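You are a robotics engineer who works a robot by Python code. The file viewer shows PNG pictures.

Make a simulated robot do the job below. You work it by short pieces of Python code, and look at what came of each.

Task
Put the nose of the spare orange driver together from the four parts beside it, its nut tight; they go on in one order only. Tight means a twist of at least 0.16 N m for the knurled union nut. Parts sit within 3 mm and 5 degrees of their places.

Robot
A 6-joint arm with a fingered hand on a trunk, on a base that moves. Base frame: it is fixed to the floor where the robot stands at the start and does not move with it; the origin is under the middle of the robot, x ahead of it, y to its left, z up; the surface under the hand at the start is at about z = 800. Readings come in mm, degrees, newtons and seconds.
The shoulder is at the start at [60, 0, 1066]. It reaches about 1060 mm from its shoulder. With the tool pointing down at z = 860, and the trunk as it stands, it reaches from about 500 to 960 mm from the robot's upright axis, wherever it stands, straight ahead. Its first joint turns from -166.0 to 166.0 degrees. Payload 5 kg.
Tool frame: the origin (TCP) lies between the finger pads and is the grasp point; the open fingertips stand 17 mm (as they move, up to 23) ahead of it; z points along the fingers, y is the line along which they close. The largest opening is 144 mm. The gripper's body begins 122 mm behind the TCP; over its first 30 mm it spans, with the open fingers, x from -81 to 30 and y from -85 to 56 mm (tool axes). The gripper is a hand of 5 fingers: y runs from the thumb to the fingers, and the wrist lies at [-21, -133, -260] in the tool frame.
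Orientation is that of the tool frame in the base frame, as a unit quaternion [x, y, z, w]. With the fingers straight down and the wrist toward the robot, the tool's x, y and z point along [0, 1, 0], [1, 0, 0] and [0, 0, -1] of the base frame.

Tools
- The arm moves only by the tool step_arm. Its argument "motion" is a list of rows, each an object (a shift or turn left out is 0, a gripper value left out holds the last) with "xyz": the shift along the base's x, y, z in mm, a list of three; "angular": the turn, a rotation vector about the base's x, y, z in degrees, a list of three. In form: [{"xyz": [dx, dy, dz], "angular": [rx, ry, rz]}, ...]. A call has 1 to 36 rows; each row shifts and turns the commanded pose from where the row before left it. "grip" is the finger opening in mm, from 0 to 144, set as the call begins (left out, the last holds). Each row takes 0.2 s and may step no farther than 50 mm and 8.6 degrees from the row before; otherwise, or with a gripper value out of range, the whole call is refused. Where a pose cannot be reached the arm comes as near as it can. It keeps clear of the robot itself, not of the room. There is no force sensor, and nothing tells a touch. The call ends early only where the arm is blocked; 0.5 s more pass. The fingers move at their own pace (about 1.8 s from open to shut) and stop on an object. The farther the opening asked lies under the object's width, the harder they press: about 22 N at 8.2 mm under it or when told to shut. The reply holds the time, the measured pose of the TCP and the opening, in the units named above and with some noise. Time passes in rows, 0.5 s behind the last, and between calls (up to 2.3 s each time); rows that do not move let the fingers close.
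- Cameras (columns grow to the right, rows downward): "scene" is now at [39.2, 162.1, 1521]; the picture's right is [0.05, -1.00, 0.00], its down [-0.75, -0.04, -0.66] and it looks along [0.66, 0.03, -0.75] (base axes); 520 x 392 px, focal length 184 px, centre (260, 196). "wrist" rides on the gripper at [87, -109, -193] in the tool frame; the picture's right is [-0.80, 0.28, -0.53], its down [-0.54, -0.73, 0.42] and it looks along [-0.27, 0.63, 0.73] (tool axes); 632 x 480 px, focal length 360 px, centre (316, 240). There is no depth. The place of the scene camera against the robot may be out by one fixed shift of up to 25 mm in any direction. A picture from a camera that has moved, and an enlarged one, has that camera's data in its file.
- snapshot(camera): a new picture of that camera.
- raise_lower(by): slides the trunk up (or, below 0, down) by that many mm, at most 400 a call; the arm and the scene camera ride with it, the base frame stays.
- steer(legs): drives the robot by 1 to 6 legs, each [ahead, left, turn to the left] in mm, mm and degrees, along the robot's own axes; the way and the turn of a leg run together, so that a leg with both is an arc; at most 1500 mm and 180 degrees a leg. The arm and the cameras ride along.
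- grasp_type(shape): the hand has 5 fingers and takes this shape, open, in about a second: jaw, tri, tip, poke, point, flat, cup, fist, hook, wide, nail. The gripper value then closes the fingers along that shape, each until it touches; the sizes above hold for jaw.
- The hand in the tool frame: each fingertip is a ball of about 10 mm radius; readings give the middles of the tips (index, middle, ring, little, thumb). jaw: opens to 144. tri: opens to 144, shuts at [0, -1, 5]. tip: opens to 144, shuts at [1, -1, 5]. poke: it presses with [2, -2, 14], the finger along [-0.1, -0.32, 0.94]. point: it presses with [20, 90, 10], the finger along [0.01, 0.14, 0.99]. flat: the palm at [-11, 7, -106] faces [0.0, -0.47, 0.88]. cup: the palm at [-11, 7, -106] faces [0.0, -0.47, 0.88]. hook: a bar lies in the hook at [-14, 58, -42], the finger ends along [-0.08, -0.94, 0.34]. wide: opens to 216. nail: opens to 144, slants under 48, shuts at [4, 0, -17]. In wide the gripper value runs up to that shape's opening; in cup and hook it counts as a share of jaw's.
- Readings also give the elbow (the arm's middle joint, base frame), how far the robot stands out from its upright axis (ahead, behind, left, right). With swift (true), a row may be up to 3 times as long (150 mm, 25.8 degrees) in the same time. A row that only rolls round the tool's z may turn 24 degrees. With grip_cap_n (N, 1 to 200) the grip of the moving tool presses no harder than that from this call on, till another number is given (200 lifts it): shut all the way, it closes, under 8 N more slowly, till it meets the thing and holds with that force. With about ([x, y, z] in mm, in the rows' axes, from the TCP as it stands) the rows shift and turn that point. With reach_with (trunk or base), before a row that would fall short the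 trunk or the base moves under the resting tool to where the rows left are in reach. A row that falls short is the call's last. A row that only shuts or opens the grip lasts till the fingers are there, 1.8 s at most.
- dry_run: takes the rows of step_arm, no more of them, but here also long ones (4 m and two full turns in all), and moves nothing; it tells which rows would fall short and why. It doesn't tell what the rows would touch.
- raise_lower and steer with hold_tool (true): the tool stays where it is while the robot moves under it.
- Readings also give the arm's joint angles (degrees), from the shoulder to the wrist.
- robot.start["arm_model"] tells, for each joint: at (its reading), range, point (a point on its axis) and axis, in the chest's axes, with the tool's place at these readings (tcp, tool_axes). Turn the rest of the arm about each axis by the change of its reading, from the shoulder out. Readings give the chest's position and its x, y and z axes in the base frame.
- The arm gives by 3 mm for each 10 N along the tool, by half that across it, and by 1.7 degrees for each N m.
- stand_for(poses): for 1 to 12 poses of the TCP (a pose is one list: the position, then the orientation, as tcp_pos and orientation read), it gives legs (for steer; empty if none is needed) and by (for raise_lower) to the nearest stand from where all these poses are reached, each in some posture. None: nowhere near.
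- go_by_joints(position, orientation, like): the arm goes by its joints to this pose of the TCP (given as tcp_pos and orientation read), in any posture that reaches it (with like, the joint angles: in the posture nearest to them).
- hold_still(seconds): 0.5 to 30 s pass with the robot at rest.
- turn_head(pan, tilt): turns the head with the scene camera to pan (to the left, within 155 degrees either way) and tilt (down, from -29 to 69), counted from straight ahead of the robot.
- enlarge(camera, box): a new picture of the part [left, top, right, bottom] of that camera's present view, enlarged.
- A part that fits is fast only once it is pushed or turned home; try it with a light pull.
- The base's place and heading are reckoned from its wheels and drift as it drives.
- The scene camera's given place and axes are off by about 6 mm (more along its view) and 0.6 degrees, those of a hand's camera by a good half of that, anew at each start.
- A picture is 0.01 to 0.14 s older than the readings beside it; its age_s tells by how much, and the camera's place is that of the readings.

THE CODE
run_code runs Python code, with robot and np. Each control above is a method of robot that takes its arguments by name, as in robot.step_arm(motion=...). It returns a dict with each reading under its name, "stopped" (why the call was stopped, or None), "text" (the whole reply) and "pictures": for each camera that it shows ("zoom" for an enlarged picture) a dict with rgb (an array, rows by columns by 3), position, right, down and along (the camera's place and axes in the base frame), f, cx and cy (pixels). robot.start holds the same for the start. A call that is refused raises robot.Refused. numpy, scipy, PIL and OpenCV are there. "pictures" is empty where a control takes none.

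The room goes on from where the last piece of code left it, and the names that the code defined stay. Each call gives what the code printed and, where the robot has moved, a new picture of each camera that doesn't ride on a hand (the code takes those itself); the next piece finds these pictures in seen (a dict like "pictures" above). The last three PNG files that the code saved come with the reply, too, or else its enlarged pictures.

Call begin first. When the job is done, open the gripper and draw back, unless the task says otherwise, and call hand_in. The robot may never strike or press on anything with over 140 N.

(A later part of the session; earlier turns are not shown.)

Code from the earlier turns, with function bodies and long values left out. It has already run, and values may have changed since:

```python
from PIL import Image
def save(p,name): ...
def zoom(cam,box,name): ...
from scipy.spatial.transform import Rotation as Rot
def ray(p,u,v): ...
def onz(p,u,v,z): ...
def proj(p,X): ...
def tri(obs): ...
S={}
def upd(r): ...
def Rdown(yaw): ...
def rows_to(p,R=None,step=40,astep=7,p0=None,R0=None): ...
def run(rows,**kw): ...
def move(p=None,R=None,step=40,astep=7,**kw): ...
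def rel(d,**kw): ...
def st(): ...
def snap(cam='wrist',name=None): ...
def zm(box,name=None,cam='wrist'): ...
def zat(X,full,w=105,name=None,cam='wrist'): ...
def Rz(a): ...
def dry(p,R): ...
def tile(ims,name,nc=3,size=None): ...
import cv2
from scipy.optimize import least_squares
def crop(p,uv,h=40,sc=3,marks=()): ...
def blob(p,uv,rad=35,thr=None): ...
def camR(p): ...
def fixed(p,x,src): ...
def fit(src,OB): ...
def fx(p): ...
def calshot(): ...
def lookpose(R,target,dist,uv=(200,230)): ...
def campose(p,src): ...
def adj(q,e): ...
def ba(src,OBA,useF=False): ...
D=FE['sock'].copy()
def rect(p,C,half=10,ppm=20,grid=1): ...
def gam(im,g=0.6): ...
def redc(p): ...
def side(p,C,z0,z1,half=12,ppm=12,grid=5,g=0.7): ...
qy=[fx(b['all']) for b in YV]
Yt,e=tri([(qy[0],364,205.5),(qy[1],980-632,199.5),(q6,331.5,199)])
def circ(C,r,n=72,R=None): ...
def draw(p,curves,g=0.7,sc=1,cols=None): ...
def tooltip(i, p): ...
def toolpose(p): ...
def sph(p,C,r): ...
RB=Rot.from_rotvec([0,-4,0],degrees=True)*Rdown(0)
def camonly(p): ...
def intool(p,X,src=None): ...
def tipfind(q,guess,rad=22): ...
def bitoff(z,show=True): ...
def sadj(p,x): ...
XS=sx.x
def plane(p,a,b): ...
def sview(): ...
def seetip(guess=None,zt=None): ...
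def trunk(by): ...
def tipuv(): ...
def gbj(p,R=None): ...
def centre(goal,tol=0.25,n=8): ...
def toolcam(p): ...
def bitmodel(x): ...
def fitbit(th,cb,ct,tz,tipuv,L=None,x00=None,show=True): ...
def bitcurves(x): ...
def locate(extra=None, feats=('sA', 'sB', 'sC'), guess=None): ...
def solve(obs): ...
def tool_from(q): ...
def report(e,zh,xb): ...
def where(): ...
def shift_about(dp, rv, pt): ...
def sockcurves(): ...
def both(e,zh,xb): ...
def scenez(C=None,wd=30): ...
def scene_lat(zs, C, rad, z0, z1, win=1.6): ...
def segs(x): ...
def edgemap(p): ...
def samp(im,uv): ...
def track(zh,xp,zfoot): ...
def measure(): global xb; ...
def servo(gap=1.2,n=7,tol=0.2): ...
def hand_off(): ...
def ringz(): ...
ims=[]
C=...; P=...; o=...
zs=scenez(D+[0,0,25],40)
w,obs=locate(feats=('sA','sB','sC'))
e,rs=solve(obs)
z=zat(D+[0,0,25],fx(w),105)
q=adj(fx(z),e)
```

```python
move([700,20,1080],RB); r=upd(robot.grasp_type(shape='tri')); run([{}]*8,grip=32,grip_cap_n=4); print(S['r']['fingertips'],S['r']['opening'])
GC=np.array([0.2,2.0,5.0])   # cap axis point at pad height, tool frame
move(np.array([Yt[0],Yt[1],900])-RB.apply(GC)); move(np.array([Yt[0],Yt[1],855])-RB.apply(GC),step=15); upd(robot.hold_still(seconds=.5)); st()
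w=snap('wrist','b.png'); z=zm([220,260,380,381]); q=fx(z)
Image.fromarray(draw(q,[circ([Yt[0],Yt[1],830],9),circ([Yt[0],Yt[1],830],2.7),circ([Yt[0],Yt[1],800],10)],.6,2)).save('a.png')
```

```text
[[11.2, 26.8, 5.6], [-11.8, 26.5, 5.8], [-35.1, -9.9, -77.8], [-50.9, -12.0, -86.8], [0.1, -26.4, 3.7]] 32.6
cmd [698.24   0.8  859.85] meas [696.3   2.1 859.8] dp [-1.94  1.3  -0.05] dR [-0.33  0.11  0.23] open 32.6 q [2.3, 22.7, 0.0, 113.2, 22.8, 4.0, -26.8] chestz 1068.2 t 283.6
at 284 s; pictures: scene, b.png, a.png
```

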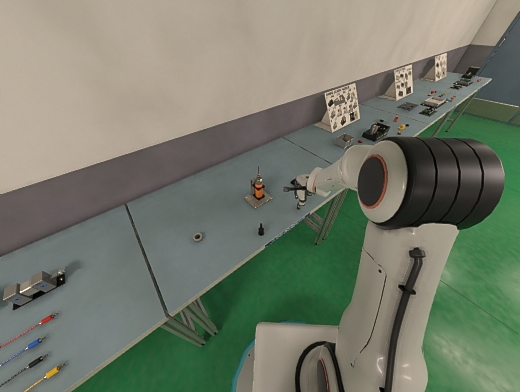

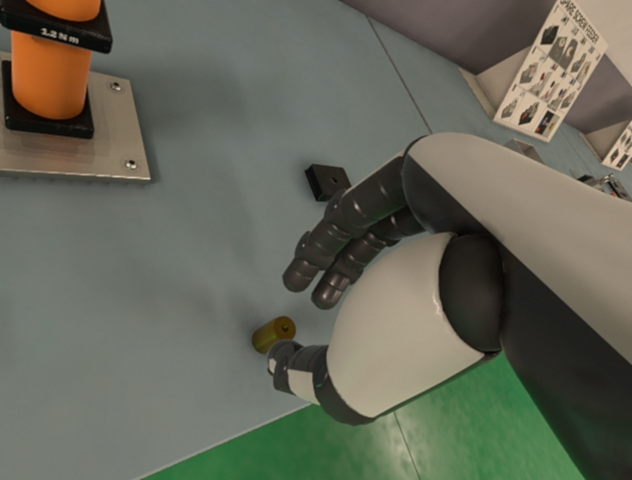

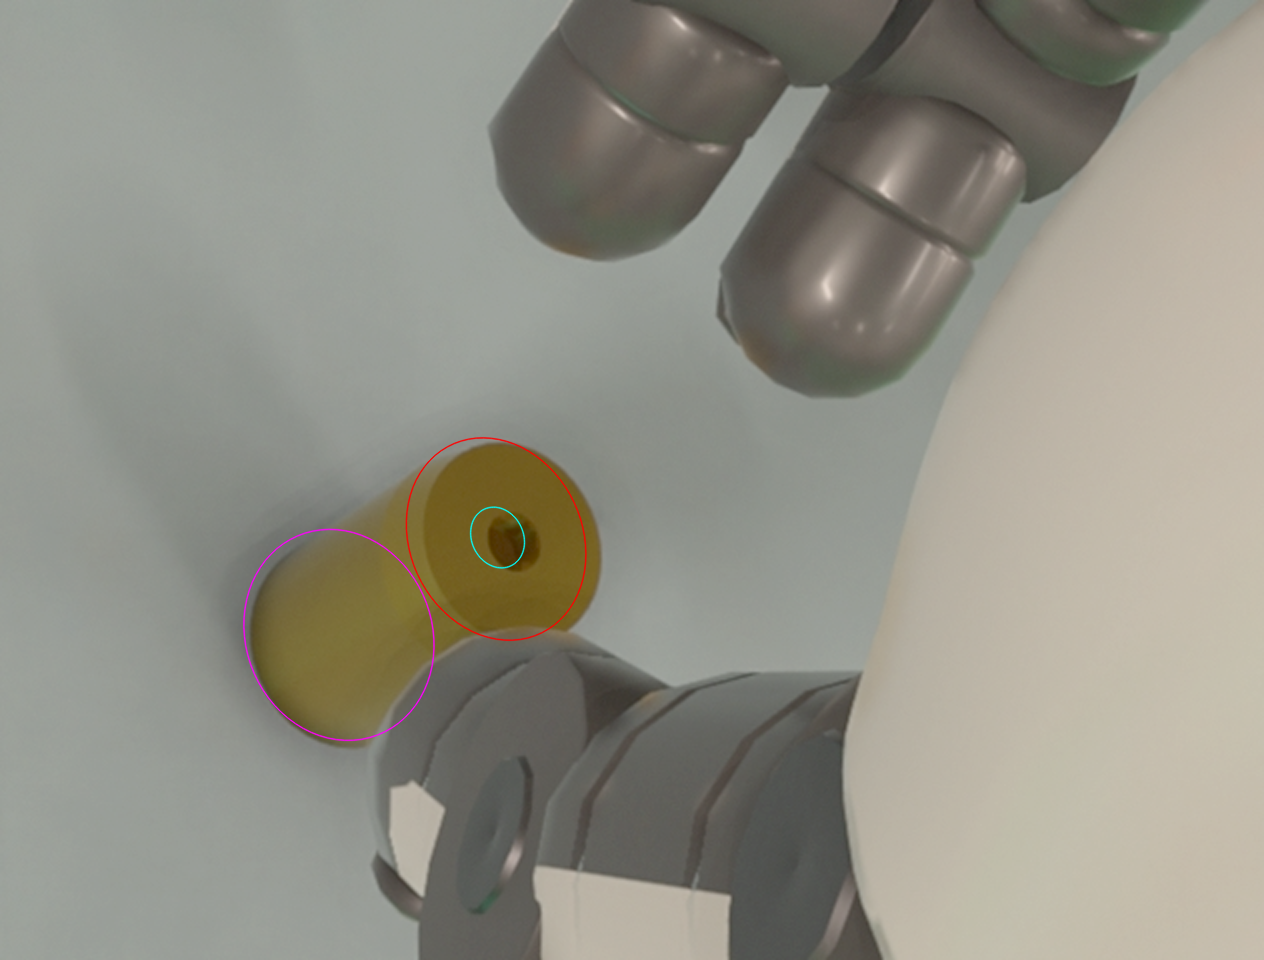

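```python
RY=Rz(20)*RB
rel([0,0,50]); move(np.array([Yt[0],Yt[1],905])-RY.apply(GC),RY,astep=4); move(np.array([Yt[0],Yt[1],848])-RY.apply(GC),step=12); upd(robot.hold_still(seconds=.5)); st()
def capoff():
    z=zm([230,260,370,366]); q=fx(z); a=z['rgb'].astype(float); uv=proj(q,[Yt[0],Yt[1],830.5])
    for _ in range(2): uv=blob(q,uv,rad=24)
    X=onz(q,*uv,830.5); o,Rt=toolpose(z); g=o+Rt.apply(GC); print(uv,X,X-g); return X-g,q,X
d,q,X=capoff()
gbj(S['cp']+[d[0],d[1],0]); gbj(S['cp']+[0,0,-14]); gbj(S['cp']+[0,0,-14]); d,q,X=capoff(); st()
Image.fromarray(draw(q,[circ(X,9),circ(X,2.7),circ(X-[0,0,30.5],10)],.6,2)).save('a.png')
```

```text
cmd [698.45   0.01 852.85] meas [697.5   0.4 853.1] dp [-0.95  0.39  0.25] dR [-0.06  0.04  0.04] open 32.6 q [8.1, 26.1, 0.0, 109.3, 63.3, 22.3, -95.6] chestz 1068.2 t 287.9
[268.   298.49] [700.66  -0.15 830.5 ] [  0.82  -1.25 -17.94]
[356.45 232.01] [700.45   0.34 830.5 ] [-0.65  0.7  10.21]
cmd [699.27  -1.24 824.85] meas [699.5  -1.2 824.9] dp [0.23 0.04 0.05] dR [-0.15  0.1   0.2 ] open 32.6 q [8.3, 29.4, 0.0, 109.1, 72.2, 21.5, -104.6] chestz 1068.2 t 290.0
at 290 s; pictures: scene, a.png
```

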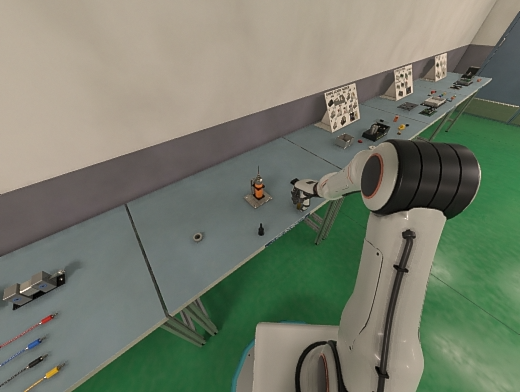

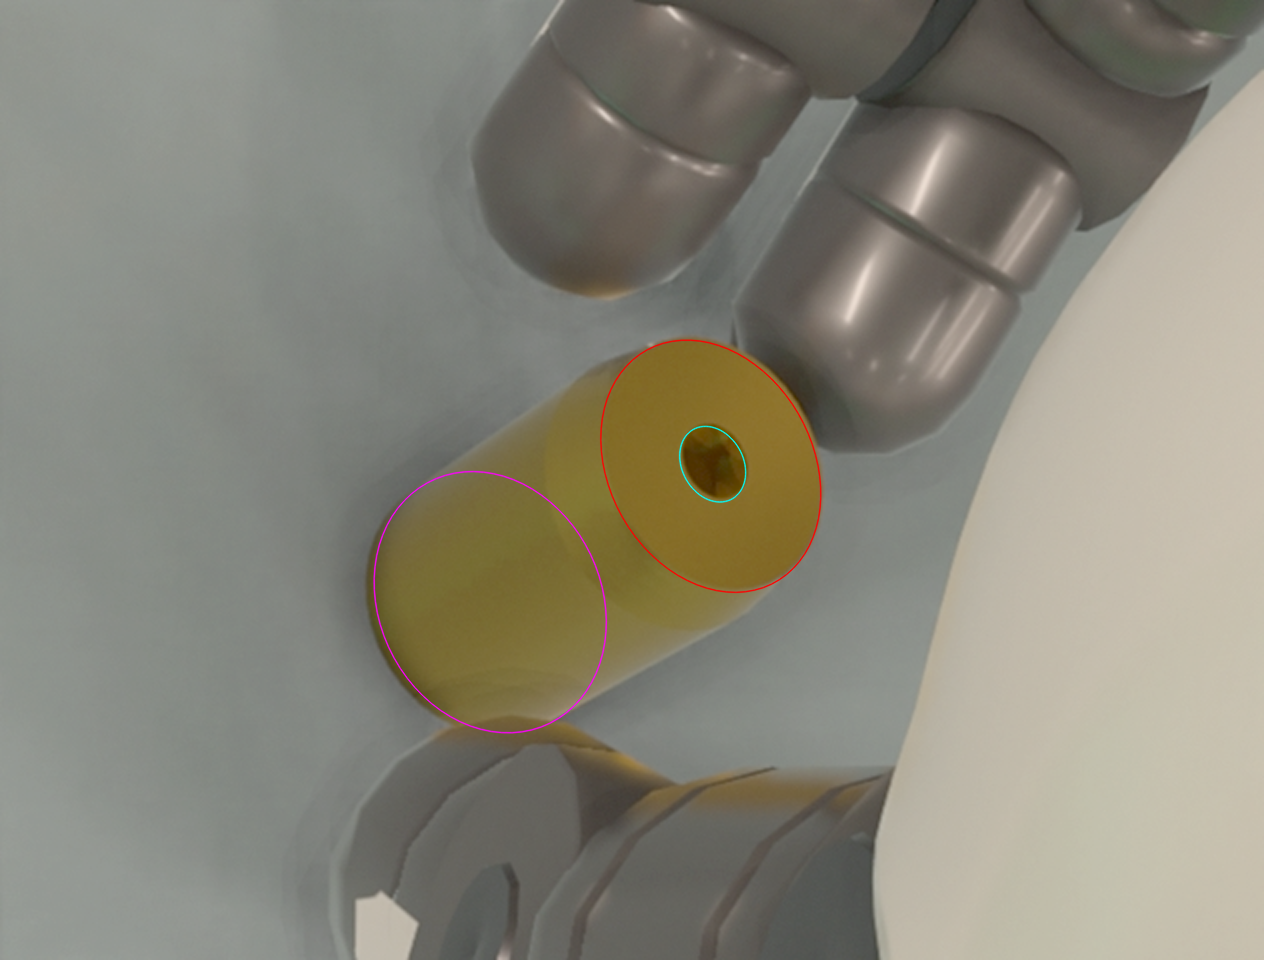

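```python
gbj(S['cp']+[-.5,.6,-1]); d,q,X=capoff(); ims=[gam(q['rgb'],.6)]
r=run([{}]*12,grip=0,grip_cap_n=4); print(r['opening'],r['fingertips']); d,q,X=capoff(); ims.append(gam(q['rgb'],.6)); CAPG=(q,X)
gbj(S['cp']+[0,0,5]); gbj(S['cp']+[0,0,15]); z=zm([230,260,370,366]); ims.append(gam(z['rgb'],.6)); print(S['r']['opening'],S['r']['fingertips'])
tile(ims,'a.png',3)
```

```text
[367.23 234.89] [700.3   -0.22 830.5 ] [-0.67 -0.44 11.56]
9.4 [[12.5, 13.9, 6.2], [-12.2, 13.2, 5.2], [-36.0, -8.0, -87.5], [-52.0, -8.7, -95.8], [-0.4, -19.4, 4.3]]
[365.88 241.49] [699.38  -0.72 830.5 ] [-1.52 -0.9  11.46]
9.4 [[12.5, 13.9, 6.2], [-12.2, 13.2, 5.2], [-36.0, -8.0, -87.5], [-52.0, -8.7, -95.8], [-0.4, -19.4, 4.3]]
at 295 s; pictures: scene, a.png
```

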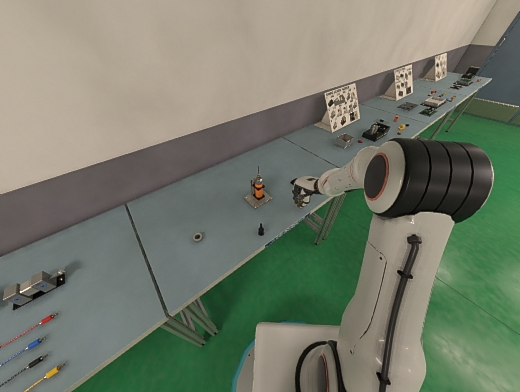

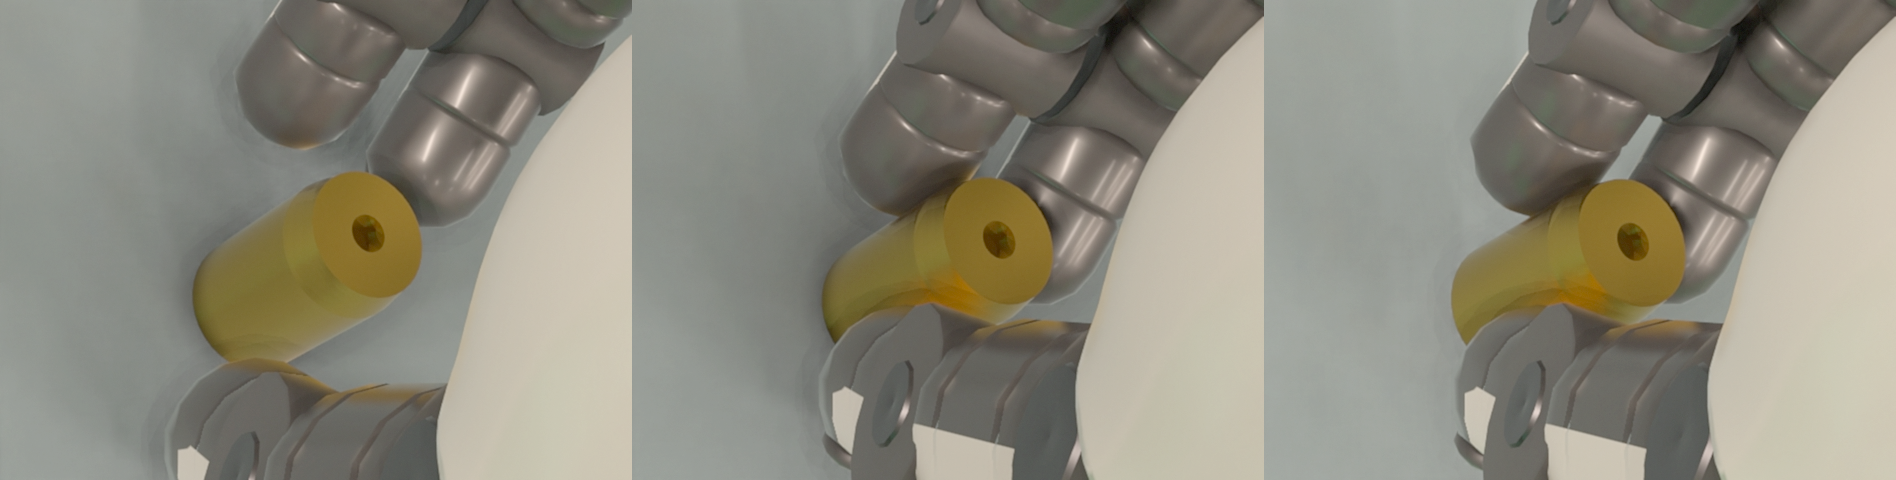

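```python
move([S['cp'][0],S['cp'][1],1085],step=20); move(np.array([D[0],D[1],1080])-RB.apply(GC),RB,step=20); move(np.array([D[0],D[1],1056])-RB.apply(GC),step=10); upd(robot.hold_still(seconds=.5)); st()
CB=[245,280,350,360]
w,obs=locate(feats=('sA','sB','sC','hole')); e,rs=solve(obs); print(rs); z=zm(CB)
Image.fromarray(draw(z,[],.6,2)).save('a.png')
zs=scenez(D+[0,0,65],40); Image.fromarray(draw(adj(zs,XS),[np.array([D,D+[0,0,110]])],.6,2)).save('b.png')
```

```text
cmd [ 752.76  205.84 1060.85] meas [ 752.3  205.7 1061.1] dp [-0.46 -0.14  0.25] dR [-0.17  0.27  0.16] open 9.2 q [-18.8, 21.3, 0.0, 83.9, -31.8, 43.4, 19.7] chestz 1067.7 t 302.9
[-0.32  0.32  0.15  0.16  0.01  0.36  0.2  -0.82]
at 303 s; pictures: scene, a.png, b.png
```

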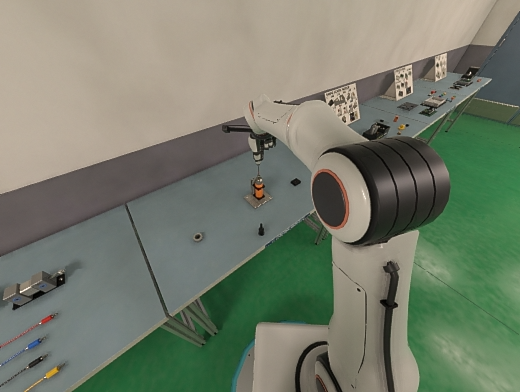

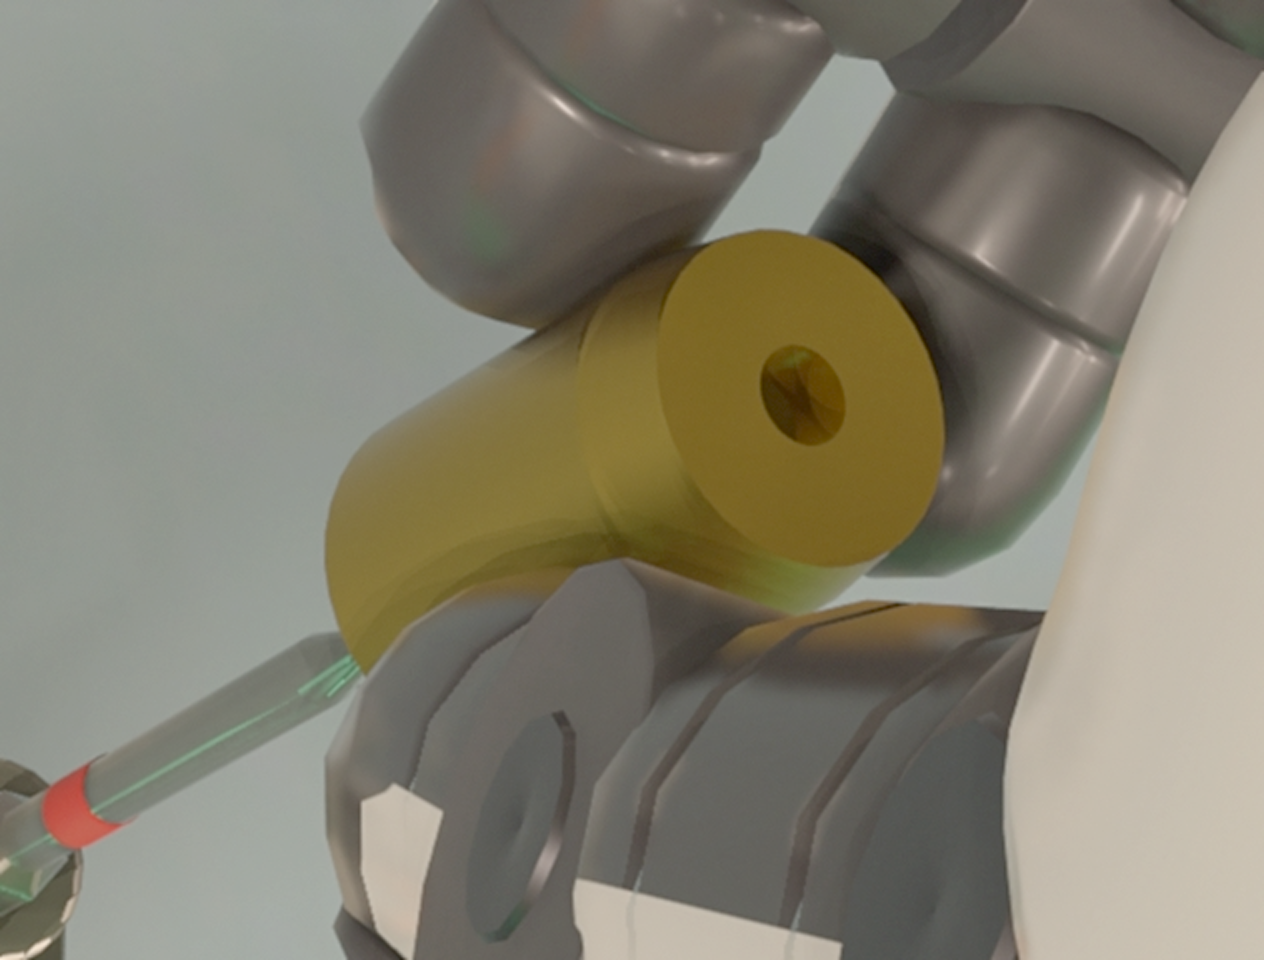

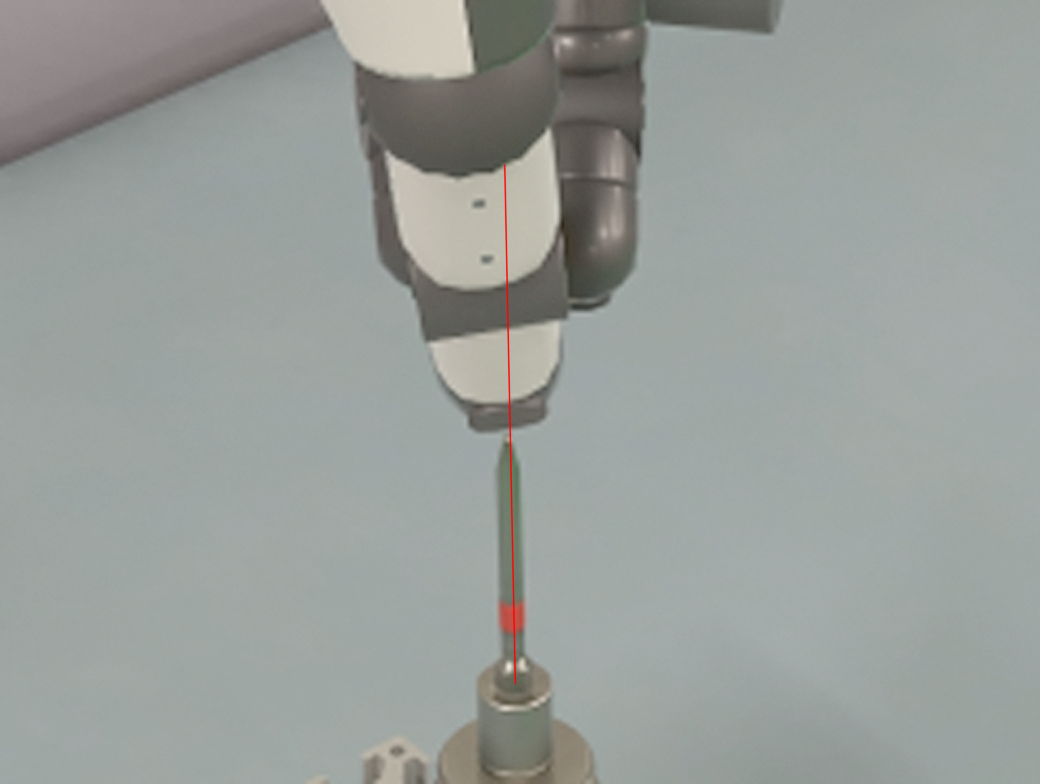

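```python
def cdist(q,C,r,R,uv):
    # signed distance (mm, in the circle's plane) of the pixel's ray from a circle
    o,d=ray(q,*uv); n=R.apply([0,0,1]); P=o+d*((C-o)@n)/(d@n); return np.linalg.norm(P-C)-r
def sdist(q,C,r,R,uv):
    o,d=ray(q,*uv); n=R.apply([0,0,1]); m=np.cross(d,n); m/=np.linalg.norm(m); return abs((C-o)@m)-r
I=Rot.identity()
def edgepts(q,C,r,R=I,a0=0,a1=360,n=36,rng=8,thr=0.03):
    gx,gy=edgemap(q); a=np.radians(np.linspace(a0,a1,n,endpoint=(a1-a0<360)))
    P=C+R.apply(np.stack([r*np.cos(a),r*np.sin(a),0*a],1)); Q=C+R.apply(np.stack([r*np.cos(a+.01),r*np.sin(a+.01),0*a],1))
    u=proj(q,P); t=proj(q,Q)-u; t/=np.linalg.norm(t,axis=1)[:,None]; nn=np.stack([-t[:,1],t[:,0]],1)
    s=np.arange(-rng,rng+.01,.25); uv=u[:,None]+nn[:,None]*s[None,:,None]
    g=np.linalg.norm(samp(gx,uv)*nn[:,None,:1]+samp(gy,uv)*nn[:,None,1:],axis=-1); i=g.argmax(1)
    ok=(g.max(1)>thr)&(i>0)&(i<len(s)-1)
    return uv[np.arange(len(a)),i][ok]
def neararc(q,C,half=75):
    a=np.degrees(np.arctan2(*(q['position'][:2]-C[:2])[::-1])); return a-half,a+half
for q in qy:
    C=onz(q,*blob(q,proj(q,Yt),rad=30),831); x=np.array([C[0],C[1],831,9,10.])
    for it in range(3):
        T=edgepts(q,x[:3],x[3]); Bp=edgepts(q,np.array([x[0],x[1],800]),x[4],I,*neararc(q,x[:3],85),rng=10)
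        x=least_squares(lambda x:[cdist(q,x[:3],x[3],I,u) for u in T]+[cdist(q,np.array([x[0],x[1],800]),x[4],I,u) for u in Bp],x,loss='soft_l1',f_scale=.05).x
    print(x)
```

```text
[699.96   1.51 831.48   8.92  10.02]
[699.31   0.75 831.57   8.93  10.  ]
at 303 s; pictures: none, as the robot has not moved
```

```python
o,Rt=toolpose(CAPG[0]); f0=Rt.inv().apply(np.array([CAPG[1][0],CAPG[1][1],800])-o); print('foot at grasp',f0)
def frame(x,R0=None): return (RB if R0 is None else R0).inv()*Rot.from_rotvec([x[3],x[4],0],degrees=True)
def fitcap(z,x,first=None):
    q=toolcam(z)
    for it in range(4):
        R=frame(x); top=x[:3]+R.apply([0,0,31.6])
        if first is not None and it==0: T,Bp,Hh=[np.array(v)/2 for v in first]
        else:
            T=edgepts(q,top,8.93,R,rng=6); Hh=edgepts(q,top,2.7,R,n=16,rng=5); Bp=edgepts(q,x[:3],10,R,65,160,16,rng=6)
        def res(x):
            R=frame(x); top=x[:3]+R.apply([0,0,31.6])
            return np.r_[[cdist(q,top,8.93,R,u)/.06 for u in T],[cdist(q,top,2.7,R,u)/.1 for u in Hh],[cdist(q,x[:3],10,R,u)/.06 for u in Bp],(x[2]-f0[2])/.5,x[3]/3,x[4]/3]
        s=least_squares(res,x,loss='soft_l1'); x=s.x
    return x,np.r_[T,Hh,Bp]
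xc,pts=fitcap(z,np.r_[f0,0,0],first=([(770,229),(856,261),(915,335),(944,430),(920,520),(835,567),(745,527),(690,463),(658,350),(690,262)],[(378,432),(340,480),(325,548),(335,612),(367,674)],[(803,345),(845,400),(810,446),(761,390)]))
print(xc)
def capcurves(x):
    R=frame(x); return [circ(x[:3],10,R=R),circ(x[:3]+R.apply([0,0,31.6]),8.93,R=R),circ(x[:3]+R.apply([0,0,31.6]),2.7,R=R)]
def partrep(e,z,x,H,R0=None):
    q=adj(fx(z),e); o,Rt=tool_from(q); f=o+Rt.apply(x[:3]); ax=(Rt*frame(x,R0)).apply([0,0,1]); print('foot',f-D,'top',f+ax*H-D,'axis',np.degrees(ax[:2])); return f-D,np.degrees(ax[:2])
partrep(e,z,xc,31.6)
im=draw(toolcam(z),capcurves(xc),.6,2)
for u in pts: cv2.circle(im,(int(u[0]*2),int(u[1]*2)),3,(0,0,255),-1)
Image.fromarray(im).save('a.png')
```

```text
foot at grasp [ 2.02 -3.05 23.16]
[ 1.06 -1.67 23.31  1.48  0.11]
foot [-3.03  1.13 70.49] top [ -2.83   0.4  102.08] axis [ 0.36 -1.32]
at 303 s; pictures: a.png
```

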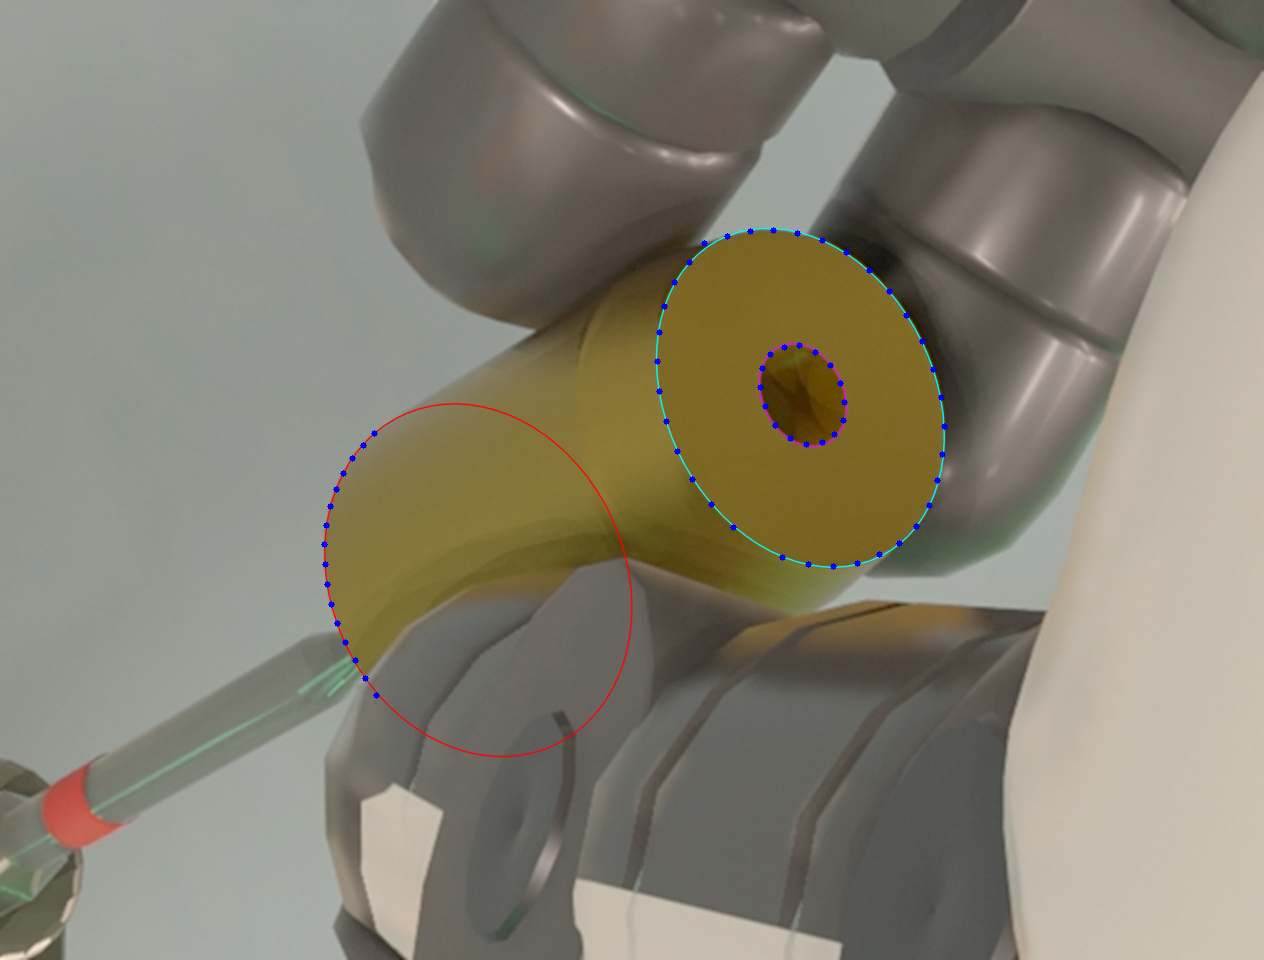

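```python
def capmeas():
    global xc
    w,obs=locate(feats=('sA','sB','sC','hole')); e,rs=solve(obs)
    if np.abs(rs).max()>3: print('res',rs)
    z=zm(CB); xc,pts=fitcap(z,xc); d,ax=partrep(e,z,xc,31.6); print('   in hand',xc); return d,ax,e,z
def capim(e,z):
    q=adj(fx(z),e); o,Rt=tool_from(q); return draw(q,[o+Rt.apply(c) for c in capcurves(xc)]+[np.array([D,D+[0,0,54]])],.6,1)
d,ax,e,z=capmeas()
p,R=shift_about([-d[0],-d[1],60-d[2]],[ax[1],-ax[0],0],xc[:3]); gbj(p,R); ims=[]
for h in (48,38,32,27,22,17):
    d,ax,e,z=capmeas(); ims.append(capim(e,z))
    if np.hypot(*d[:2])>2.5: break
    gbj(S['cp']+[-.7*d[0],-.7*d[1],h-d[2]])
d,ax,e,z=capmeas(); ims.append(capim(e,z))
tile(ims[-6:],'a.png',3)
```

```text
foot [-3.03  1.14 70.51] top [ -2.85   0.41 102.11] axis [ 0.32 -1.32]
   in hand [ 1.07 -1.66 23.29  1.49  0.07]
foot [ 0.75 -0.11 59.43] top [ 0.63 -0.26 91.03] axis [-0.21 -0.28]
   in hand [ 1.1  -1.69 23.24  1.47  0.07]
foot [-0.11  0.62 47.89] top [-0.25  0.44 79.48] axis [-0.25 -0.33]
   in hand [ 1.06 -1.63 23.37  1.49  0.09]
foot [ 0.71  0.35 37.75] top [ 0.55  0.17 69.35] axis [-0.29 -0.33]
   in hand [ 1.05 -1.54 23.42  1.51  0.  ]
foot [ 0.24  0.01 32.41] top [-0.39 -0.83 63.99] axis [-1.14 -1.52]
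   in hand [ 1.25 -1.43 23.3   2.68 -0.87]
foot [-0.75 -0.07 26.84] top [-1.31 -0.89 58.43] axis [-1.02 -1.48]
   in hand [ 1.33 -1.61 23.11  2.65 -0.72]
foot [-0.25 -0.09 22.2 ] top [-0.97 -0.7  53.79] axis [-1.32 -1.1 ]
   in hand [ 1.17 -1.38 23.34  2.29 -1.08]
foot [ 0.31  0.02 17.8 ] top [-0.37 -0.64 49.38] axis [-1.23 -1.21]
   in hand [ 1.28 -1.62 23.12  2.41 -0.9 ]
at 308 s; pictures: scene, a.png
```

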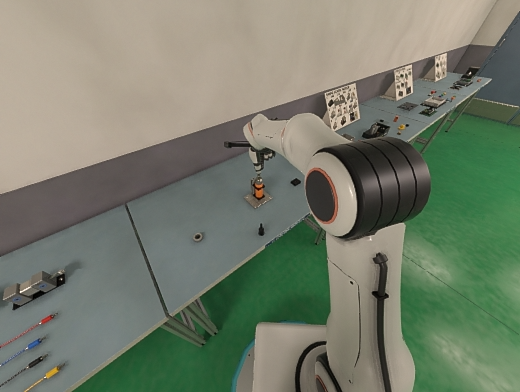

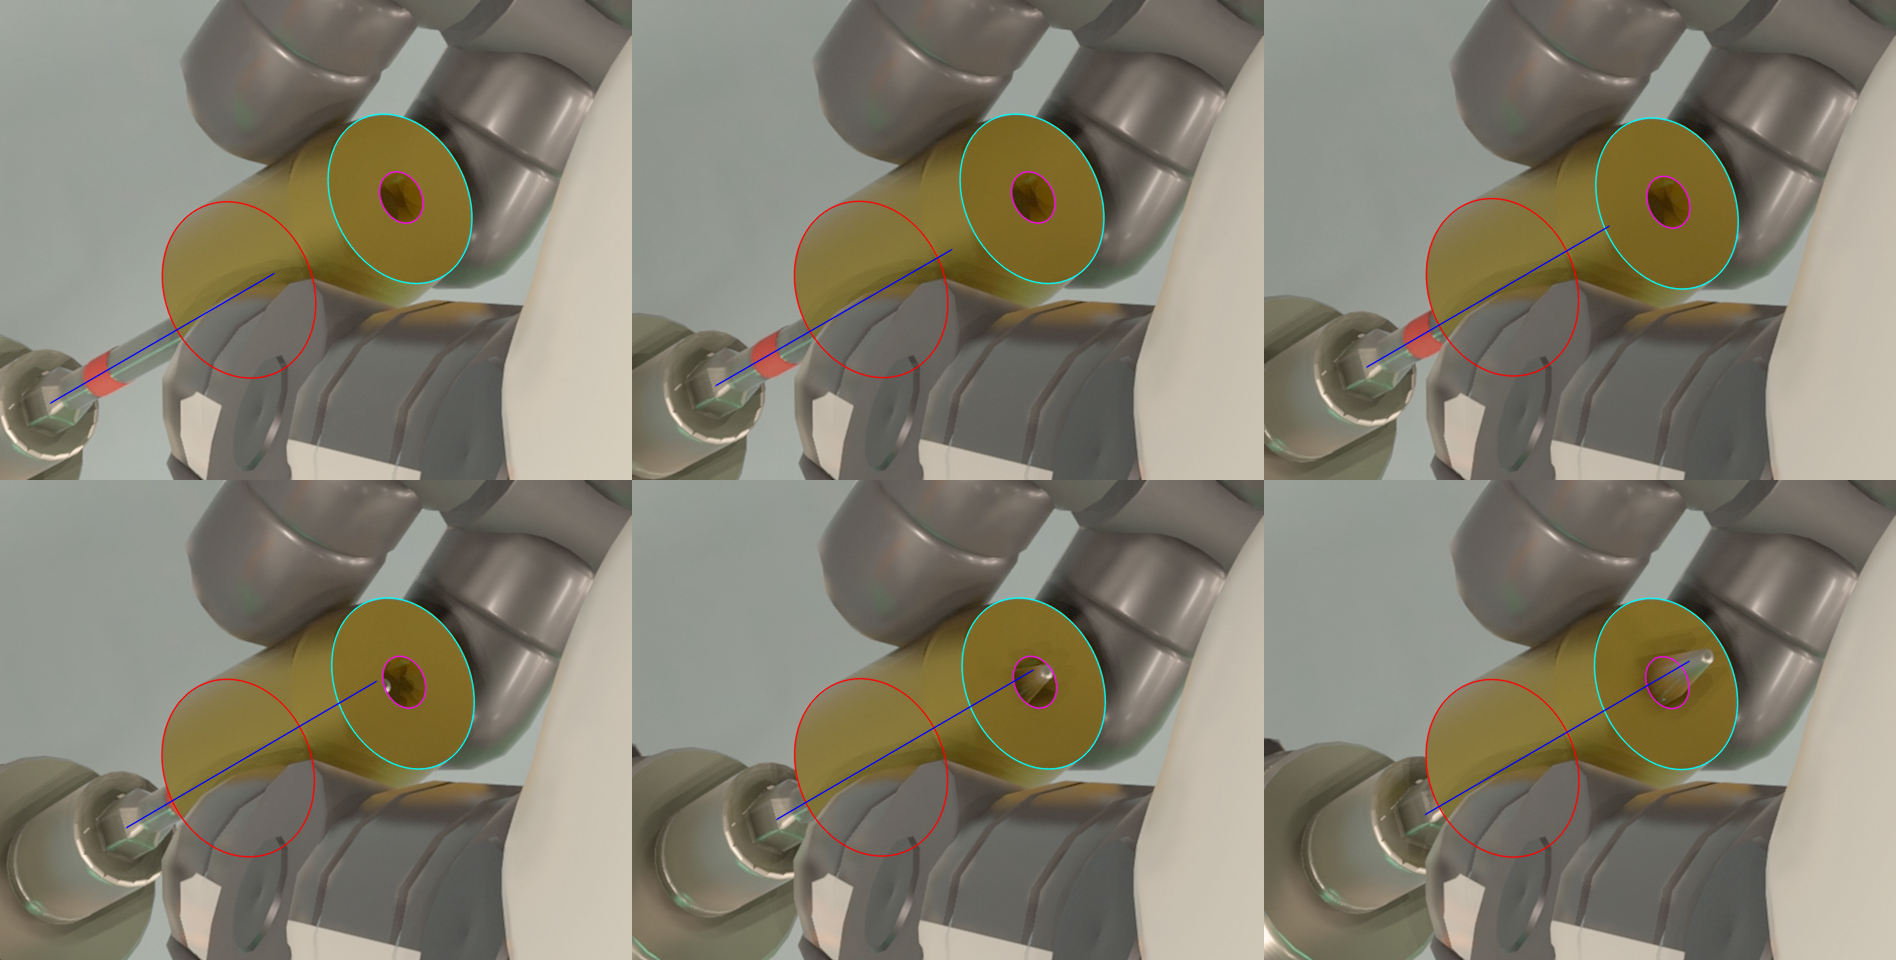

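```python
p,R=shift_about([-.7*d[0],-.7*d[1],-5],[.8*ax[1],-.8*ax[0],0],xc[:3]); gbj(p,R); ims=[]
for h in (7,2.5,-2,-6,-10,-13):
    d,ax,e,z=capmeas(); ims.append(capim(e,z)); o,_=tool_from(adj(fx(z),e)); print('      arm give',round(o[2]-S['cp'][2],1))
    if np.hypot(*d[:2])>2 or o[2]-S['cp'][2]>2.5 or xc[2]<22: break
    gbj(S['cp']+[-.6*d[0],-.6*d[1],h-d[2]])
d,ax,e,z=capmeas(); ims.append(capim(e,z))
tile(ims[-6:],'a.png',3)
```

```text
foot [ 0.55  0.05 11.93] top [ 0.07 -0.16 43.53] axis [-0.87 -0.38]
   in hand [ 1.39 -1.63 22.89  2.5  -1.48]
      arm give -0.0
foot [-0.46 -0.03  7.11] top [-0.61 -0.31 38.71] axis [-0.27 -0.51]
   in hand [ 1.36 -1.66 23.17  2.65 -0.86]
      arm give 0.4
foot [-0.01 -0.19  2.39] top [-0.31 -0.48 33.98] axis [-0.54 -0.53]
   in hand [ 1.28 -1.37 23.37  2.65 -1.17]
      arm give 0.4
foot [-0.09  0.16 -1.  ] top [-0.04 -0.35 30.6 ] axis [ 0.09 -0.91]
   in hand [ 1.49 -1.72 23.14  3.04 -0.48]
      arm give 1.2
foot [-0.16  0.17 -6.25] top [-0.02 -0.34 25.34] axis [ 0.26 -0.93]
   in hand [ 1.54 -1.85 23.09  3.05 -0.31]
      arm give 0.9
foot [ -0.49   0.45 -10.15] top [-0.32 -0.13 21.45] axis [ 0.31 -1.06]
   in hand [ 1.81 -2.08 22.75  3.19 -0.35]
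      arm give 0.5
foot [ -0.07   0.26 -13.02] top [-0.12 -0.39 18.58] axis [-0.1  -1.17]
   in hand [ 1.61 -1.6  23.3   3.27 -0.7 ]
at 312 s; pictures: scene, a.png
```

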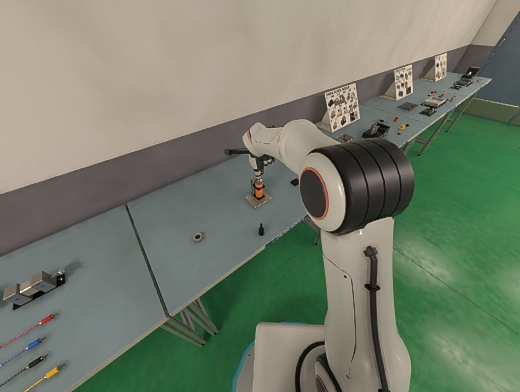

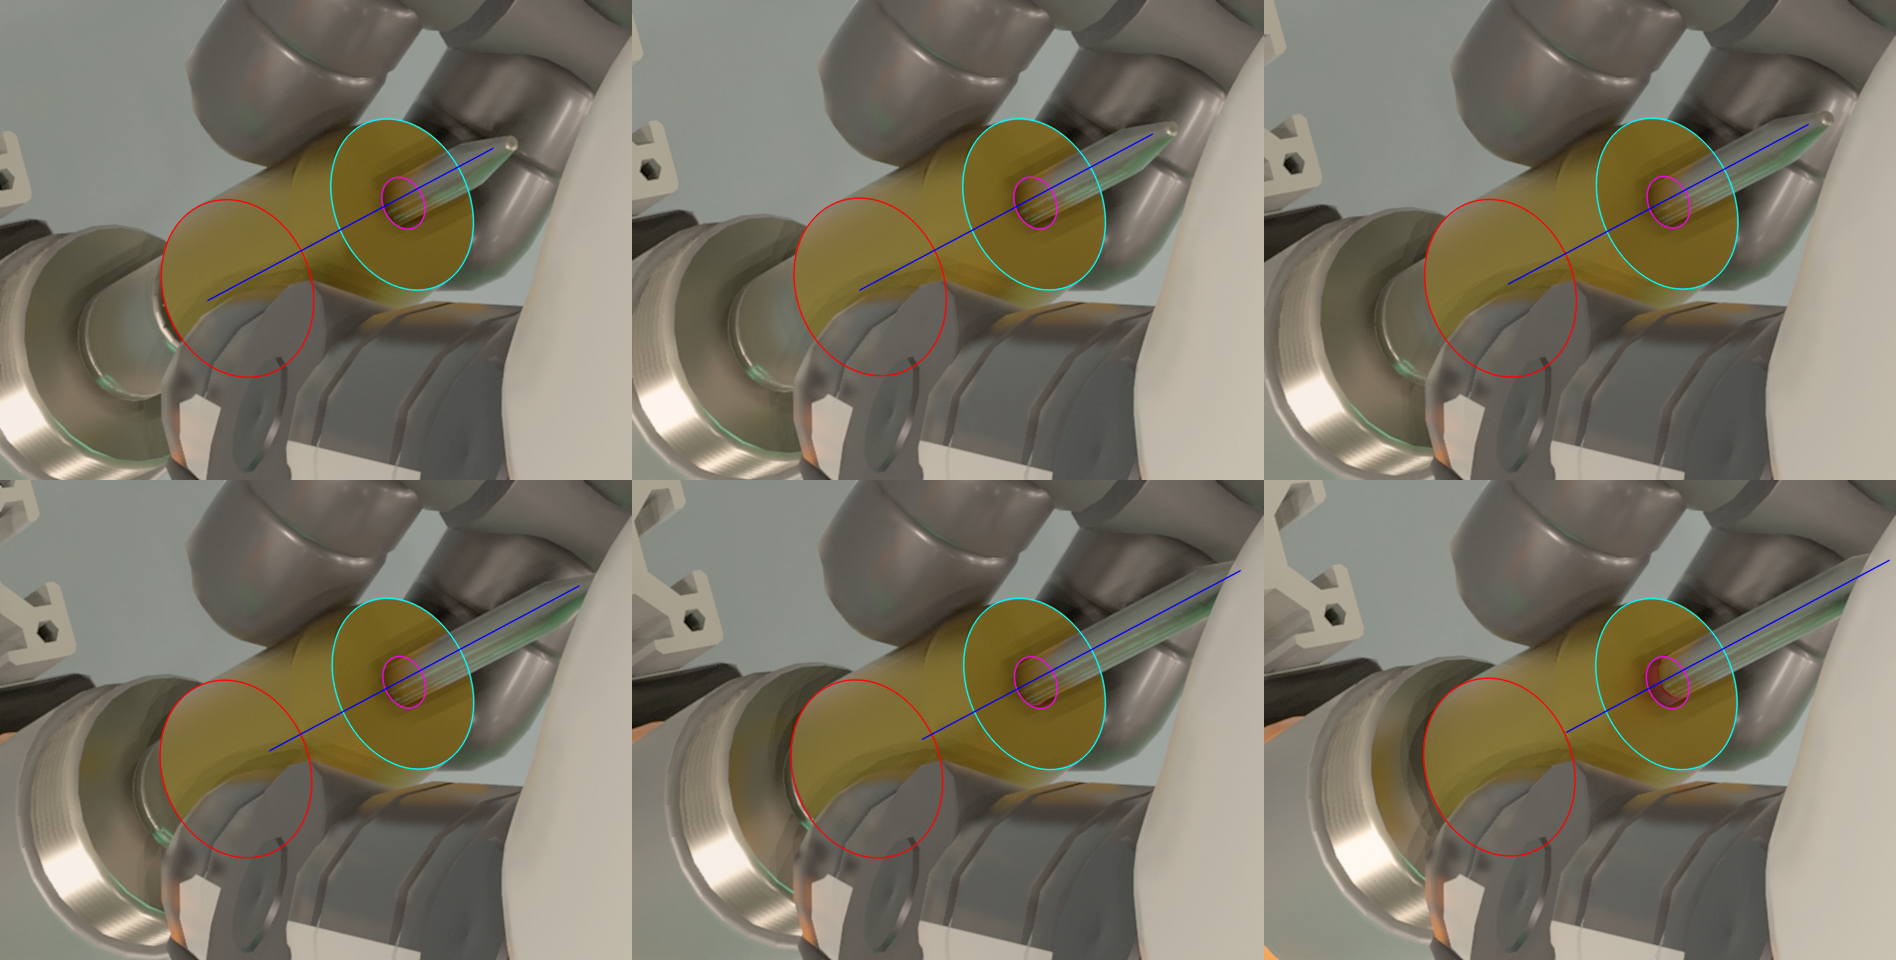

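```python
ims=[]
for i in range(4):
    gbj(S['cp']+[-.5*d[0],-.5*d[1],-2]); d,ax,e,z=capmeas(); ims.append(capim(e,z)); o,_=tool_from(adj(fx(z),e)); print('      arm give',round(o[2]-S['cp'][2],1),S['r']['fingertips'][0])
    if o[2]-S['cp'][2]>3 or xc[2]<21.5: break
tile(ims[-3:],'a.png',3)
zs=scenez(D+[0,0,5],40); Image.fromarray(draw(adj(zs,XS),[],.6,2)).save('b.png')
```

```text
foot [ -0.1    0.25 -14.97] top [-0.06 -0.27 16.63] axis [ 0.06 -0.94]
   in hand [ 1.69 -2.1  23.18  3.04 -0.54]
      arm give 0.9 [12.3, 12.9, 4.8]
foot [ -0.2    0.02 -16.92] top [ 0.1  -0.26 14.67] axis [ 0.53 -0.5 ]
   in hand [ 1.42 -2.11 23.21  2.63 -0.06]
      arm give 1.0 [12.3, 12.9, 4.8]
foot [ -0.41  -0.07 -16.94] top [ 0.04 -0.12 14.65] axis [ 0.83 -0.1 ]
   in hand [ 1.28 -2.38 22.72  2.19  0.28]
      arm give 2.5 [12.3, 12.9, 4.8]
foot [ -0.51  -0.01 -16.9 ] top [-0.02  0.11 14.7 ] axis [0.89 0.21]
   in hand [ 1.51 -2.56 21.12  1.9   0.34]
      arm give 3.0 [13.0, 14.4, 5.3]
at 315 s; pictures: scene, a.png, b.png
```

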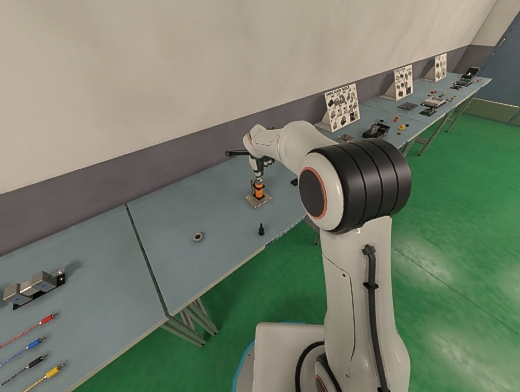

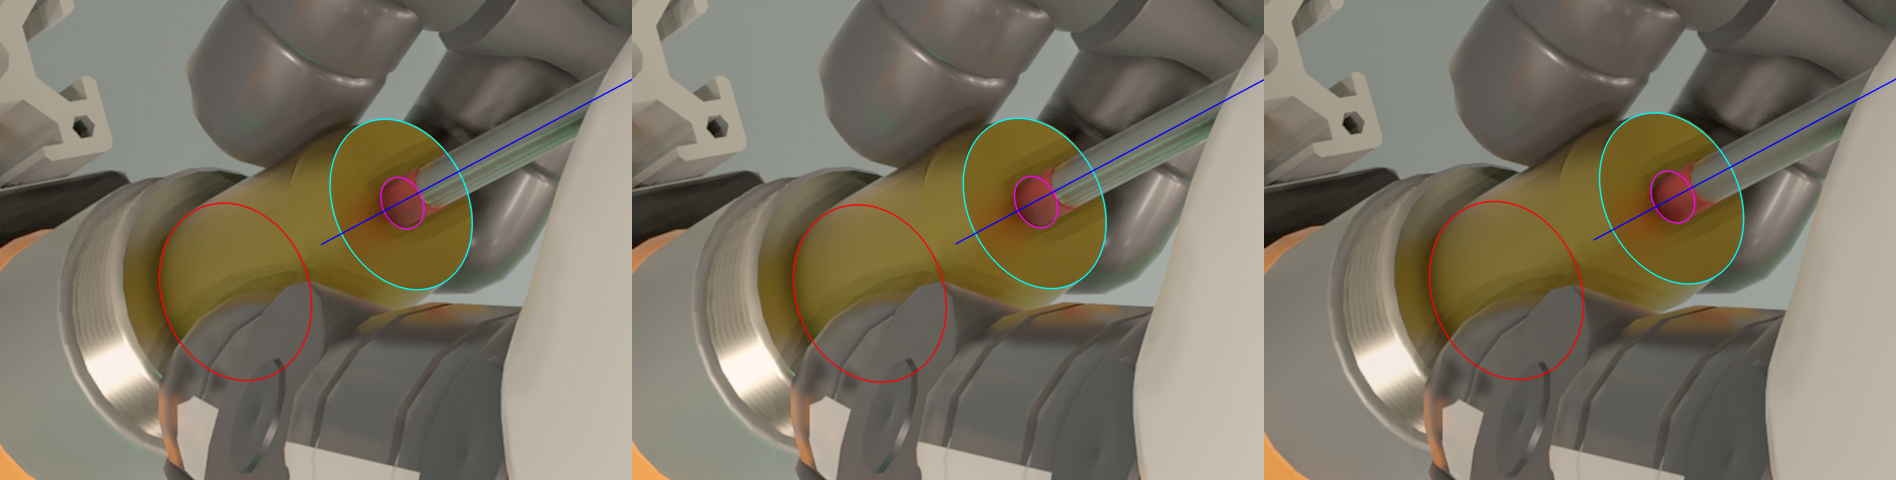

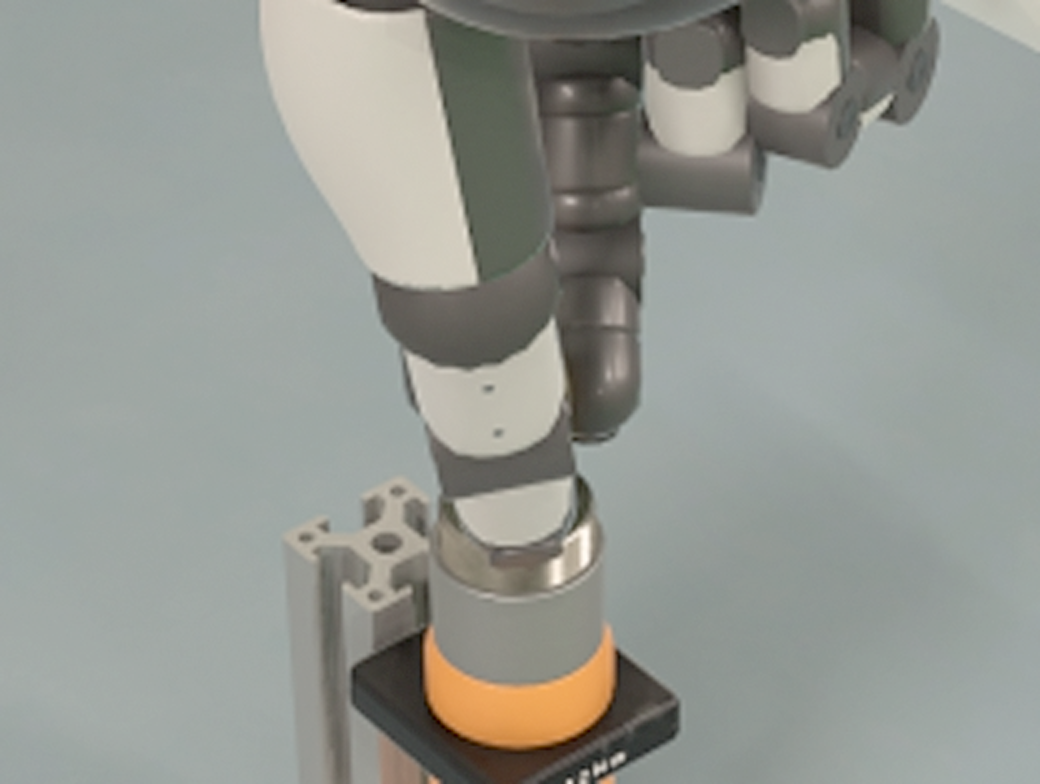

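```python
gbj(S['cp']+[0,0,2]); run([{}]*7,grip=36); rel([0,0,95],step=12); move([690,130,1075],Rdown(10)); upd(robot.hold_still(seconds=.5))
zs=scenez(D+[0,0,15],40)
w,obs=locate(feats=('sA','sB','sC')); e,rs=solve(obs); print(rs); z=zat(D+[0,0,10],fx(w),105); q=adj(fx(z),e)
tile([side(q,D,925,1030,20,9),side(adj(zs,XS),D,925,1030,20,9)],'b.png',2); Image.fromarray(draw(q,[circ([D[0],D[1],950],10),circ([D[0],D[1],950],14.5),circ([D[0],D[1],981.8],8.93)],.7,2)).save('a.png')
```

```text
[-0.08 -0.33 -0.05  0.07  0.13  0.25]
at 321 s; pictures: scene, b.png, a.png
```

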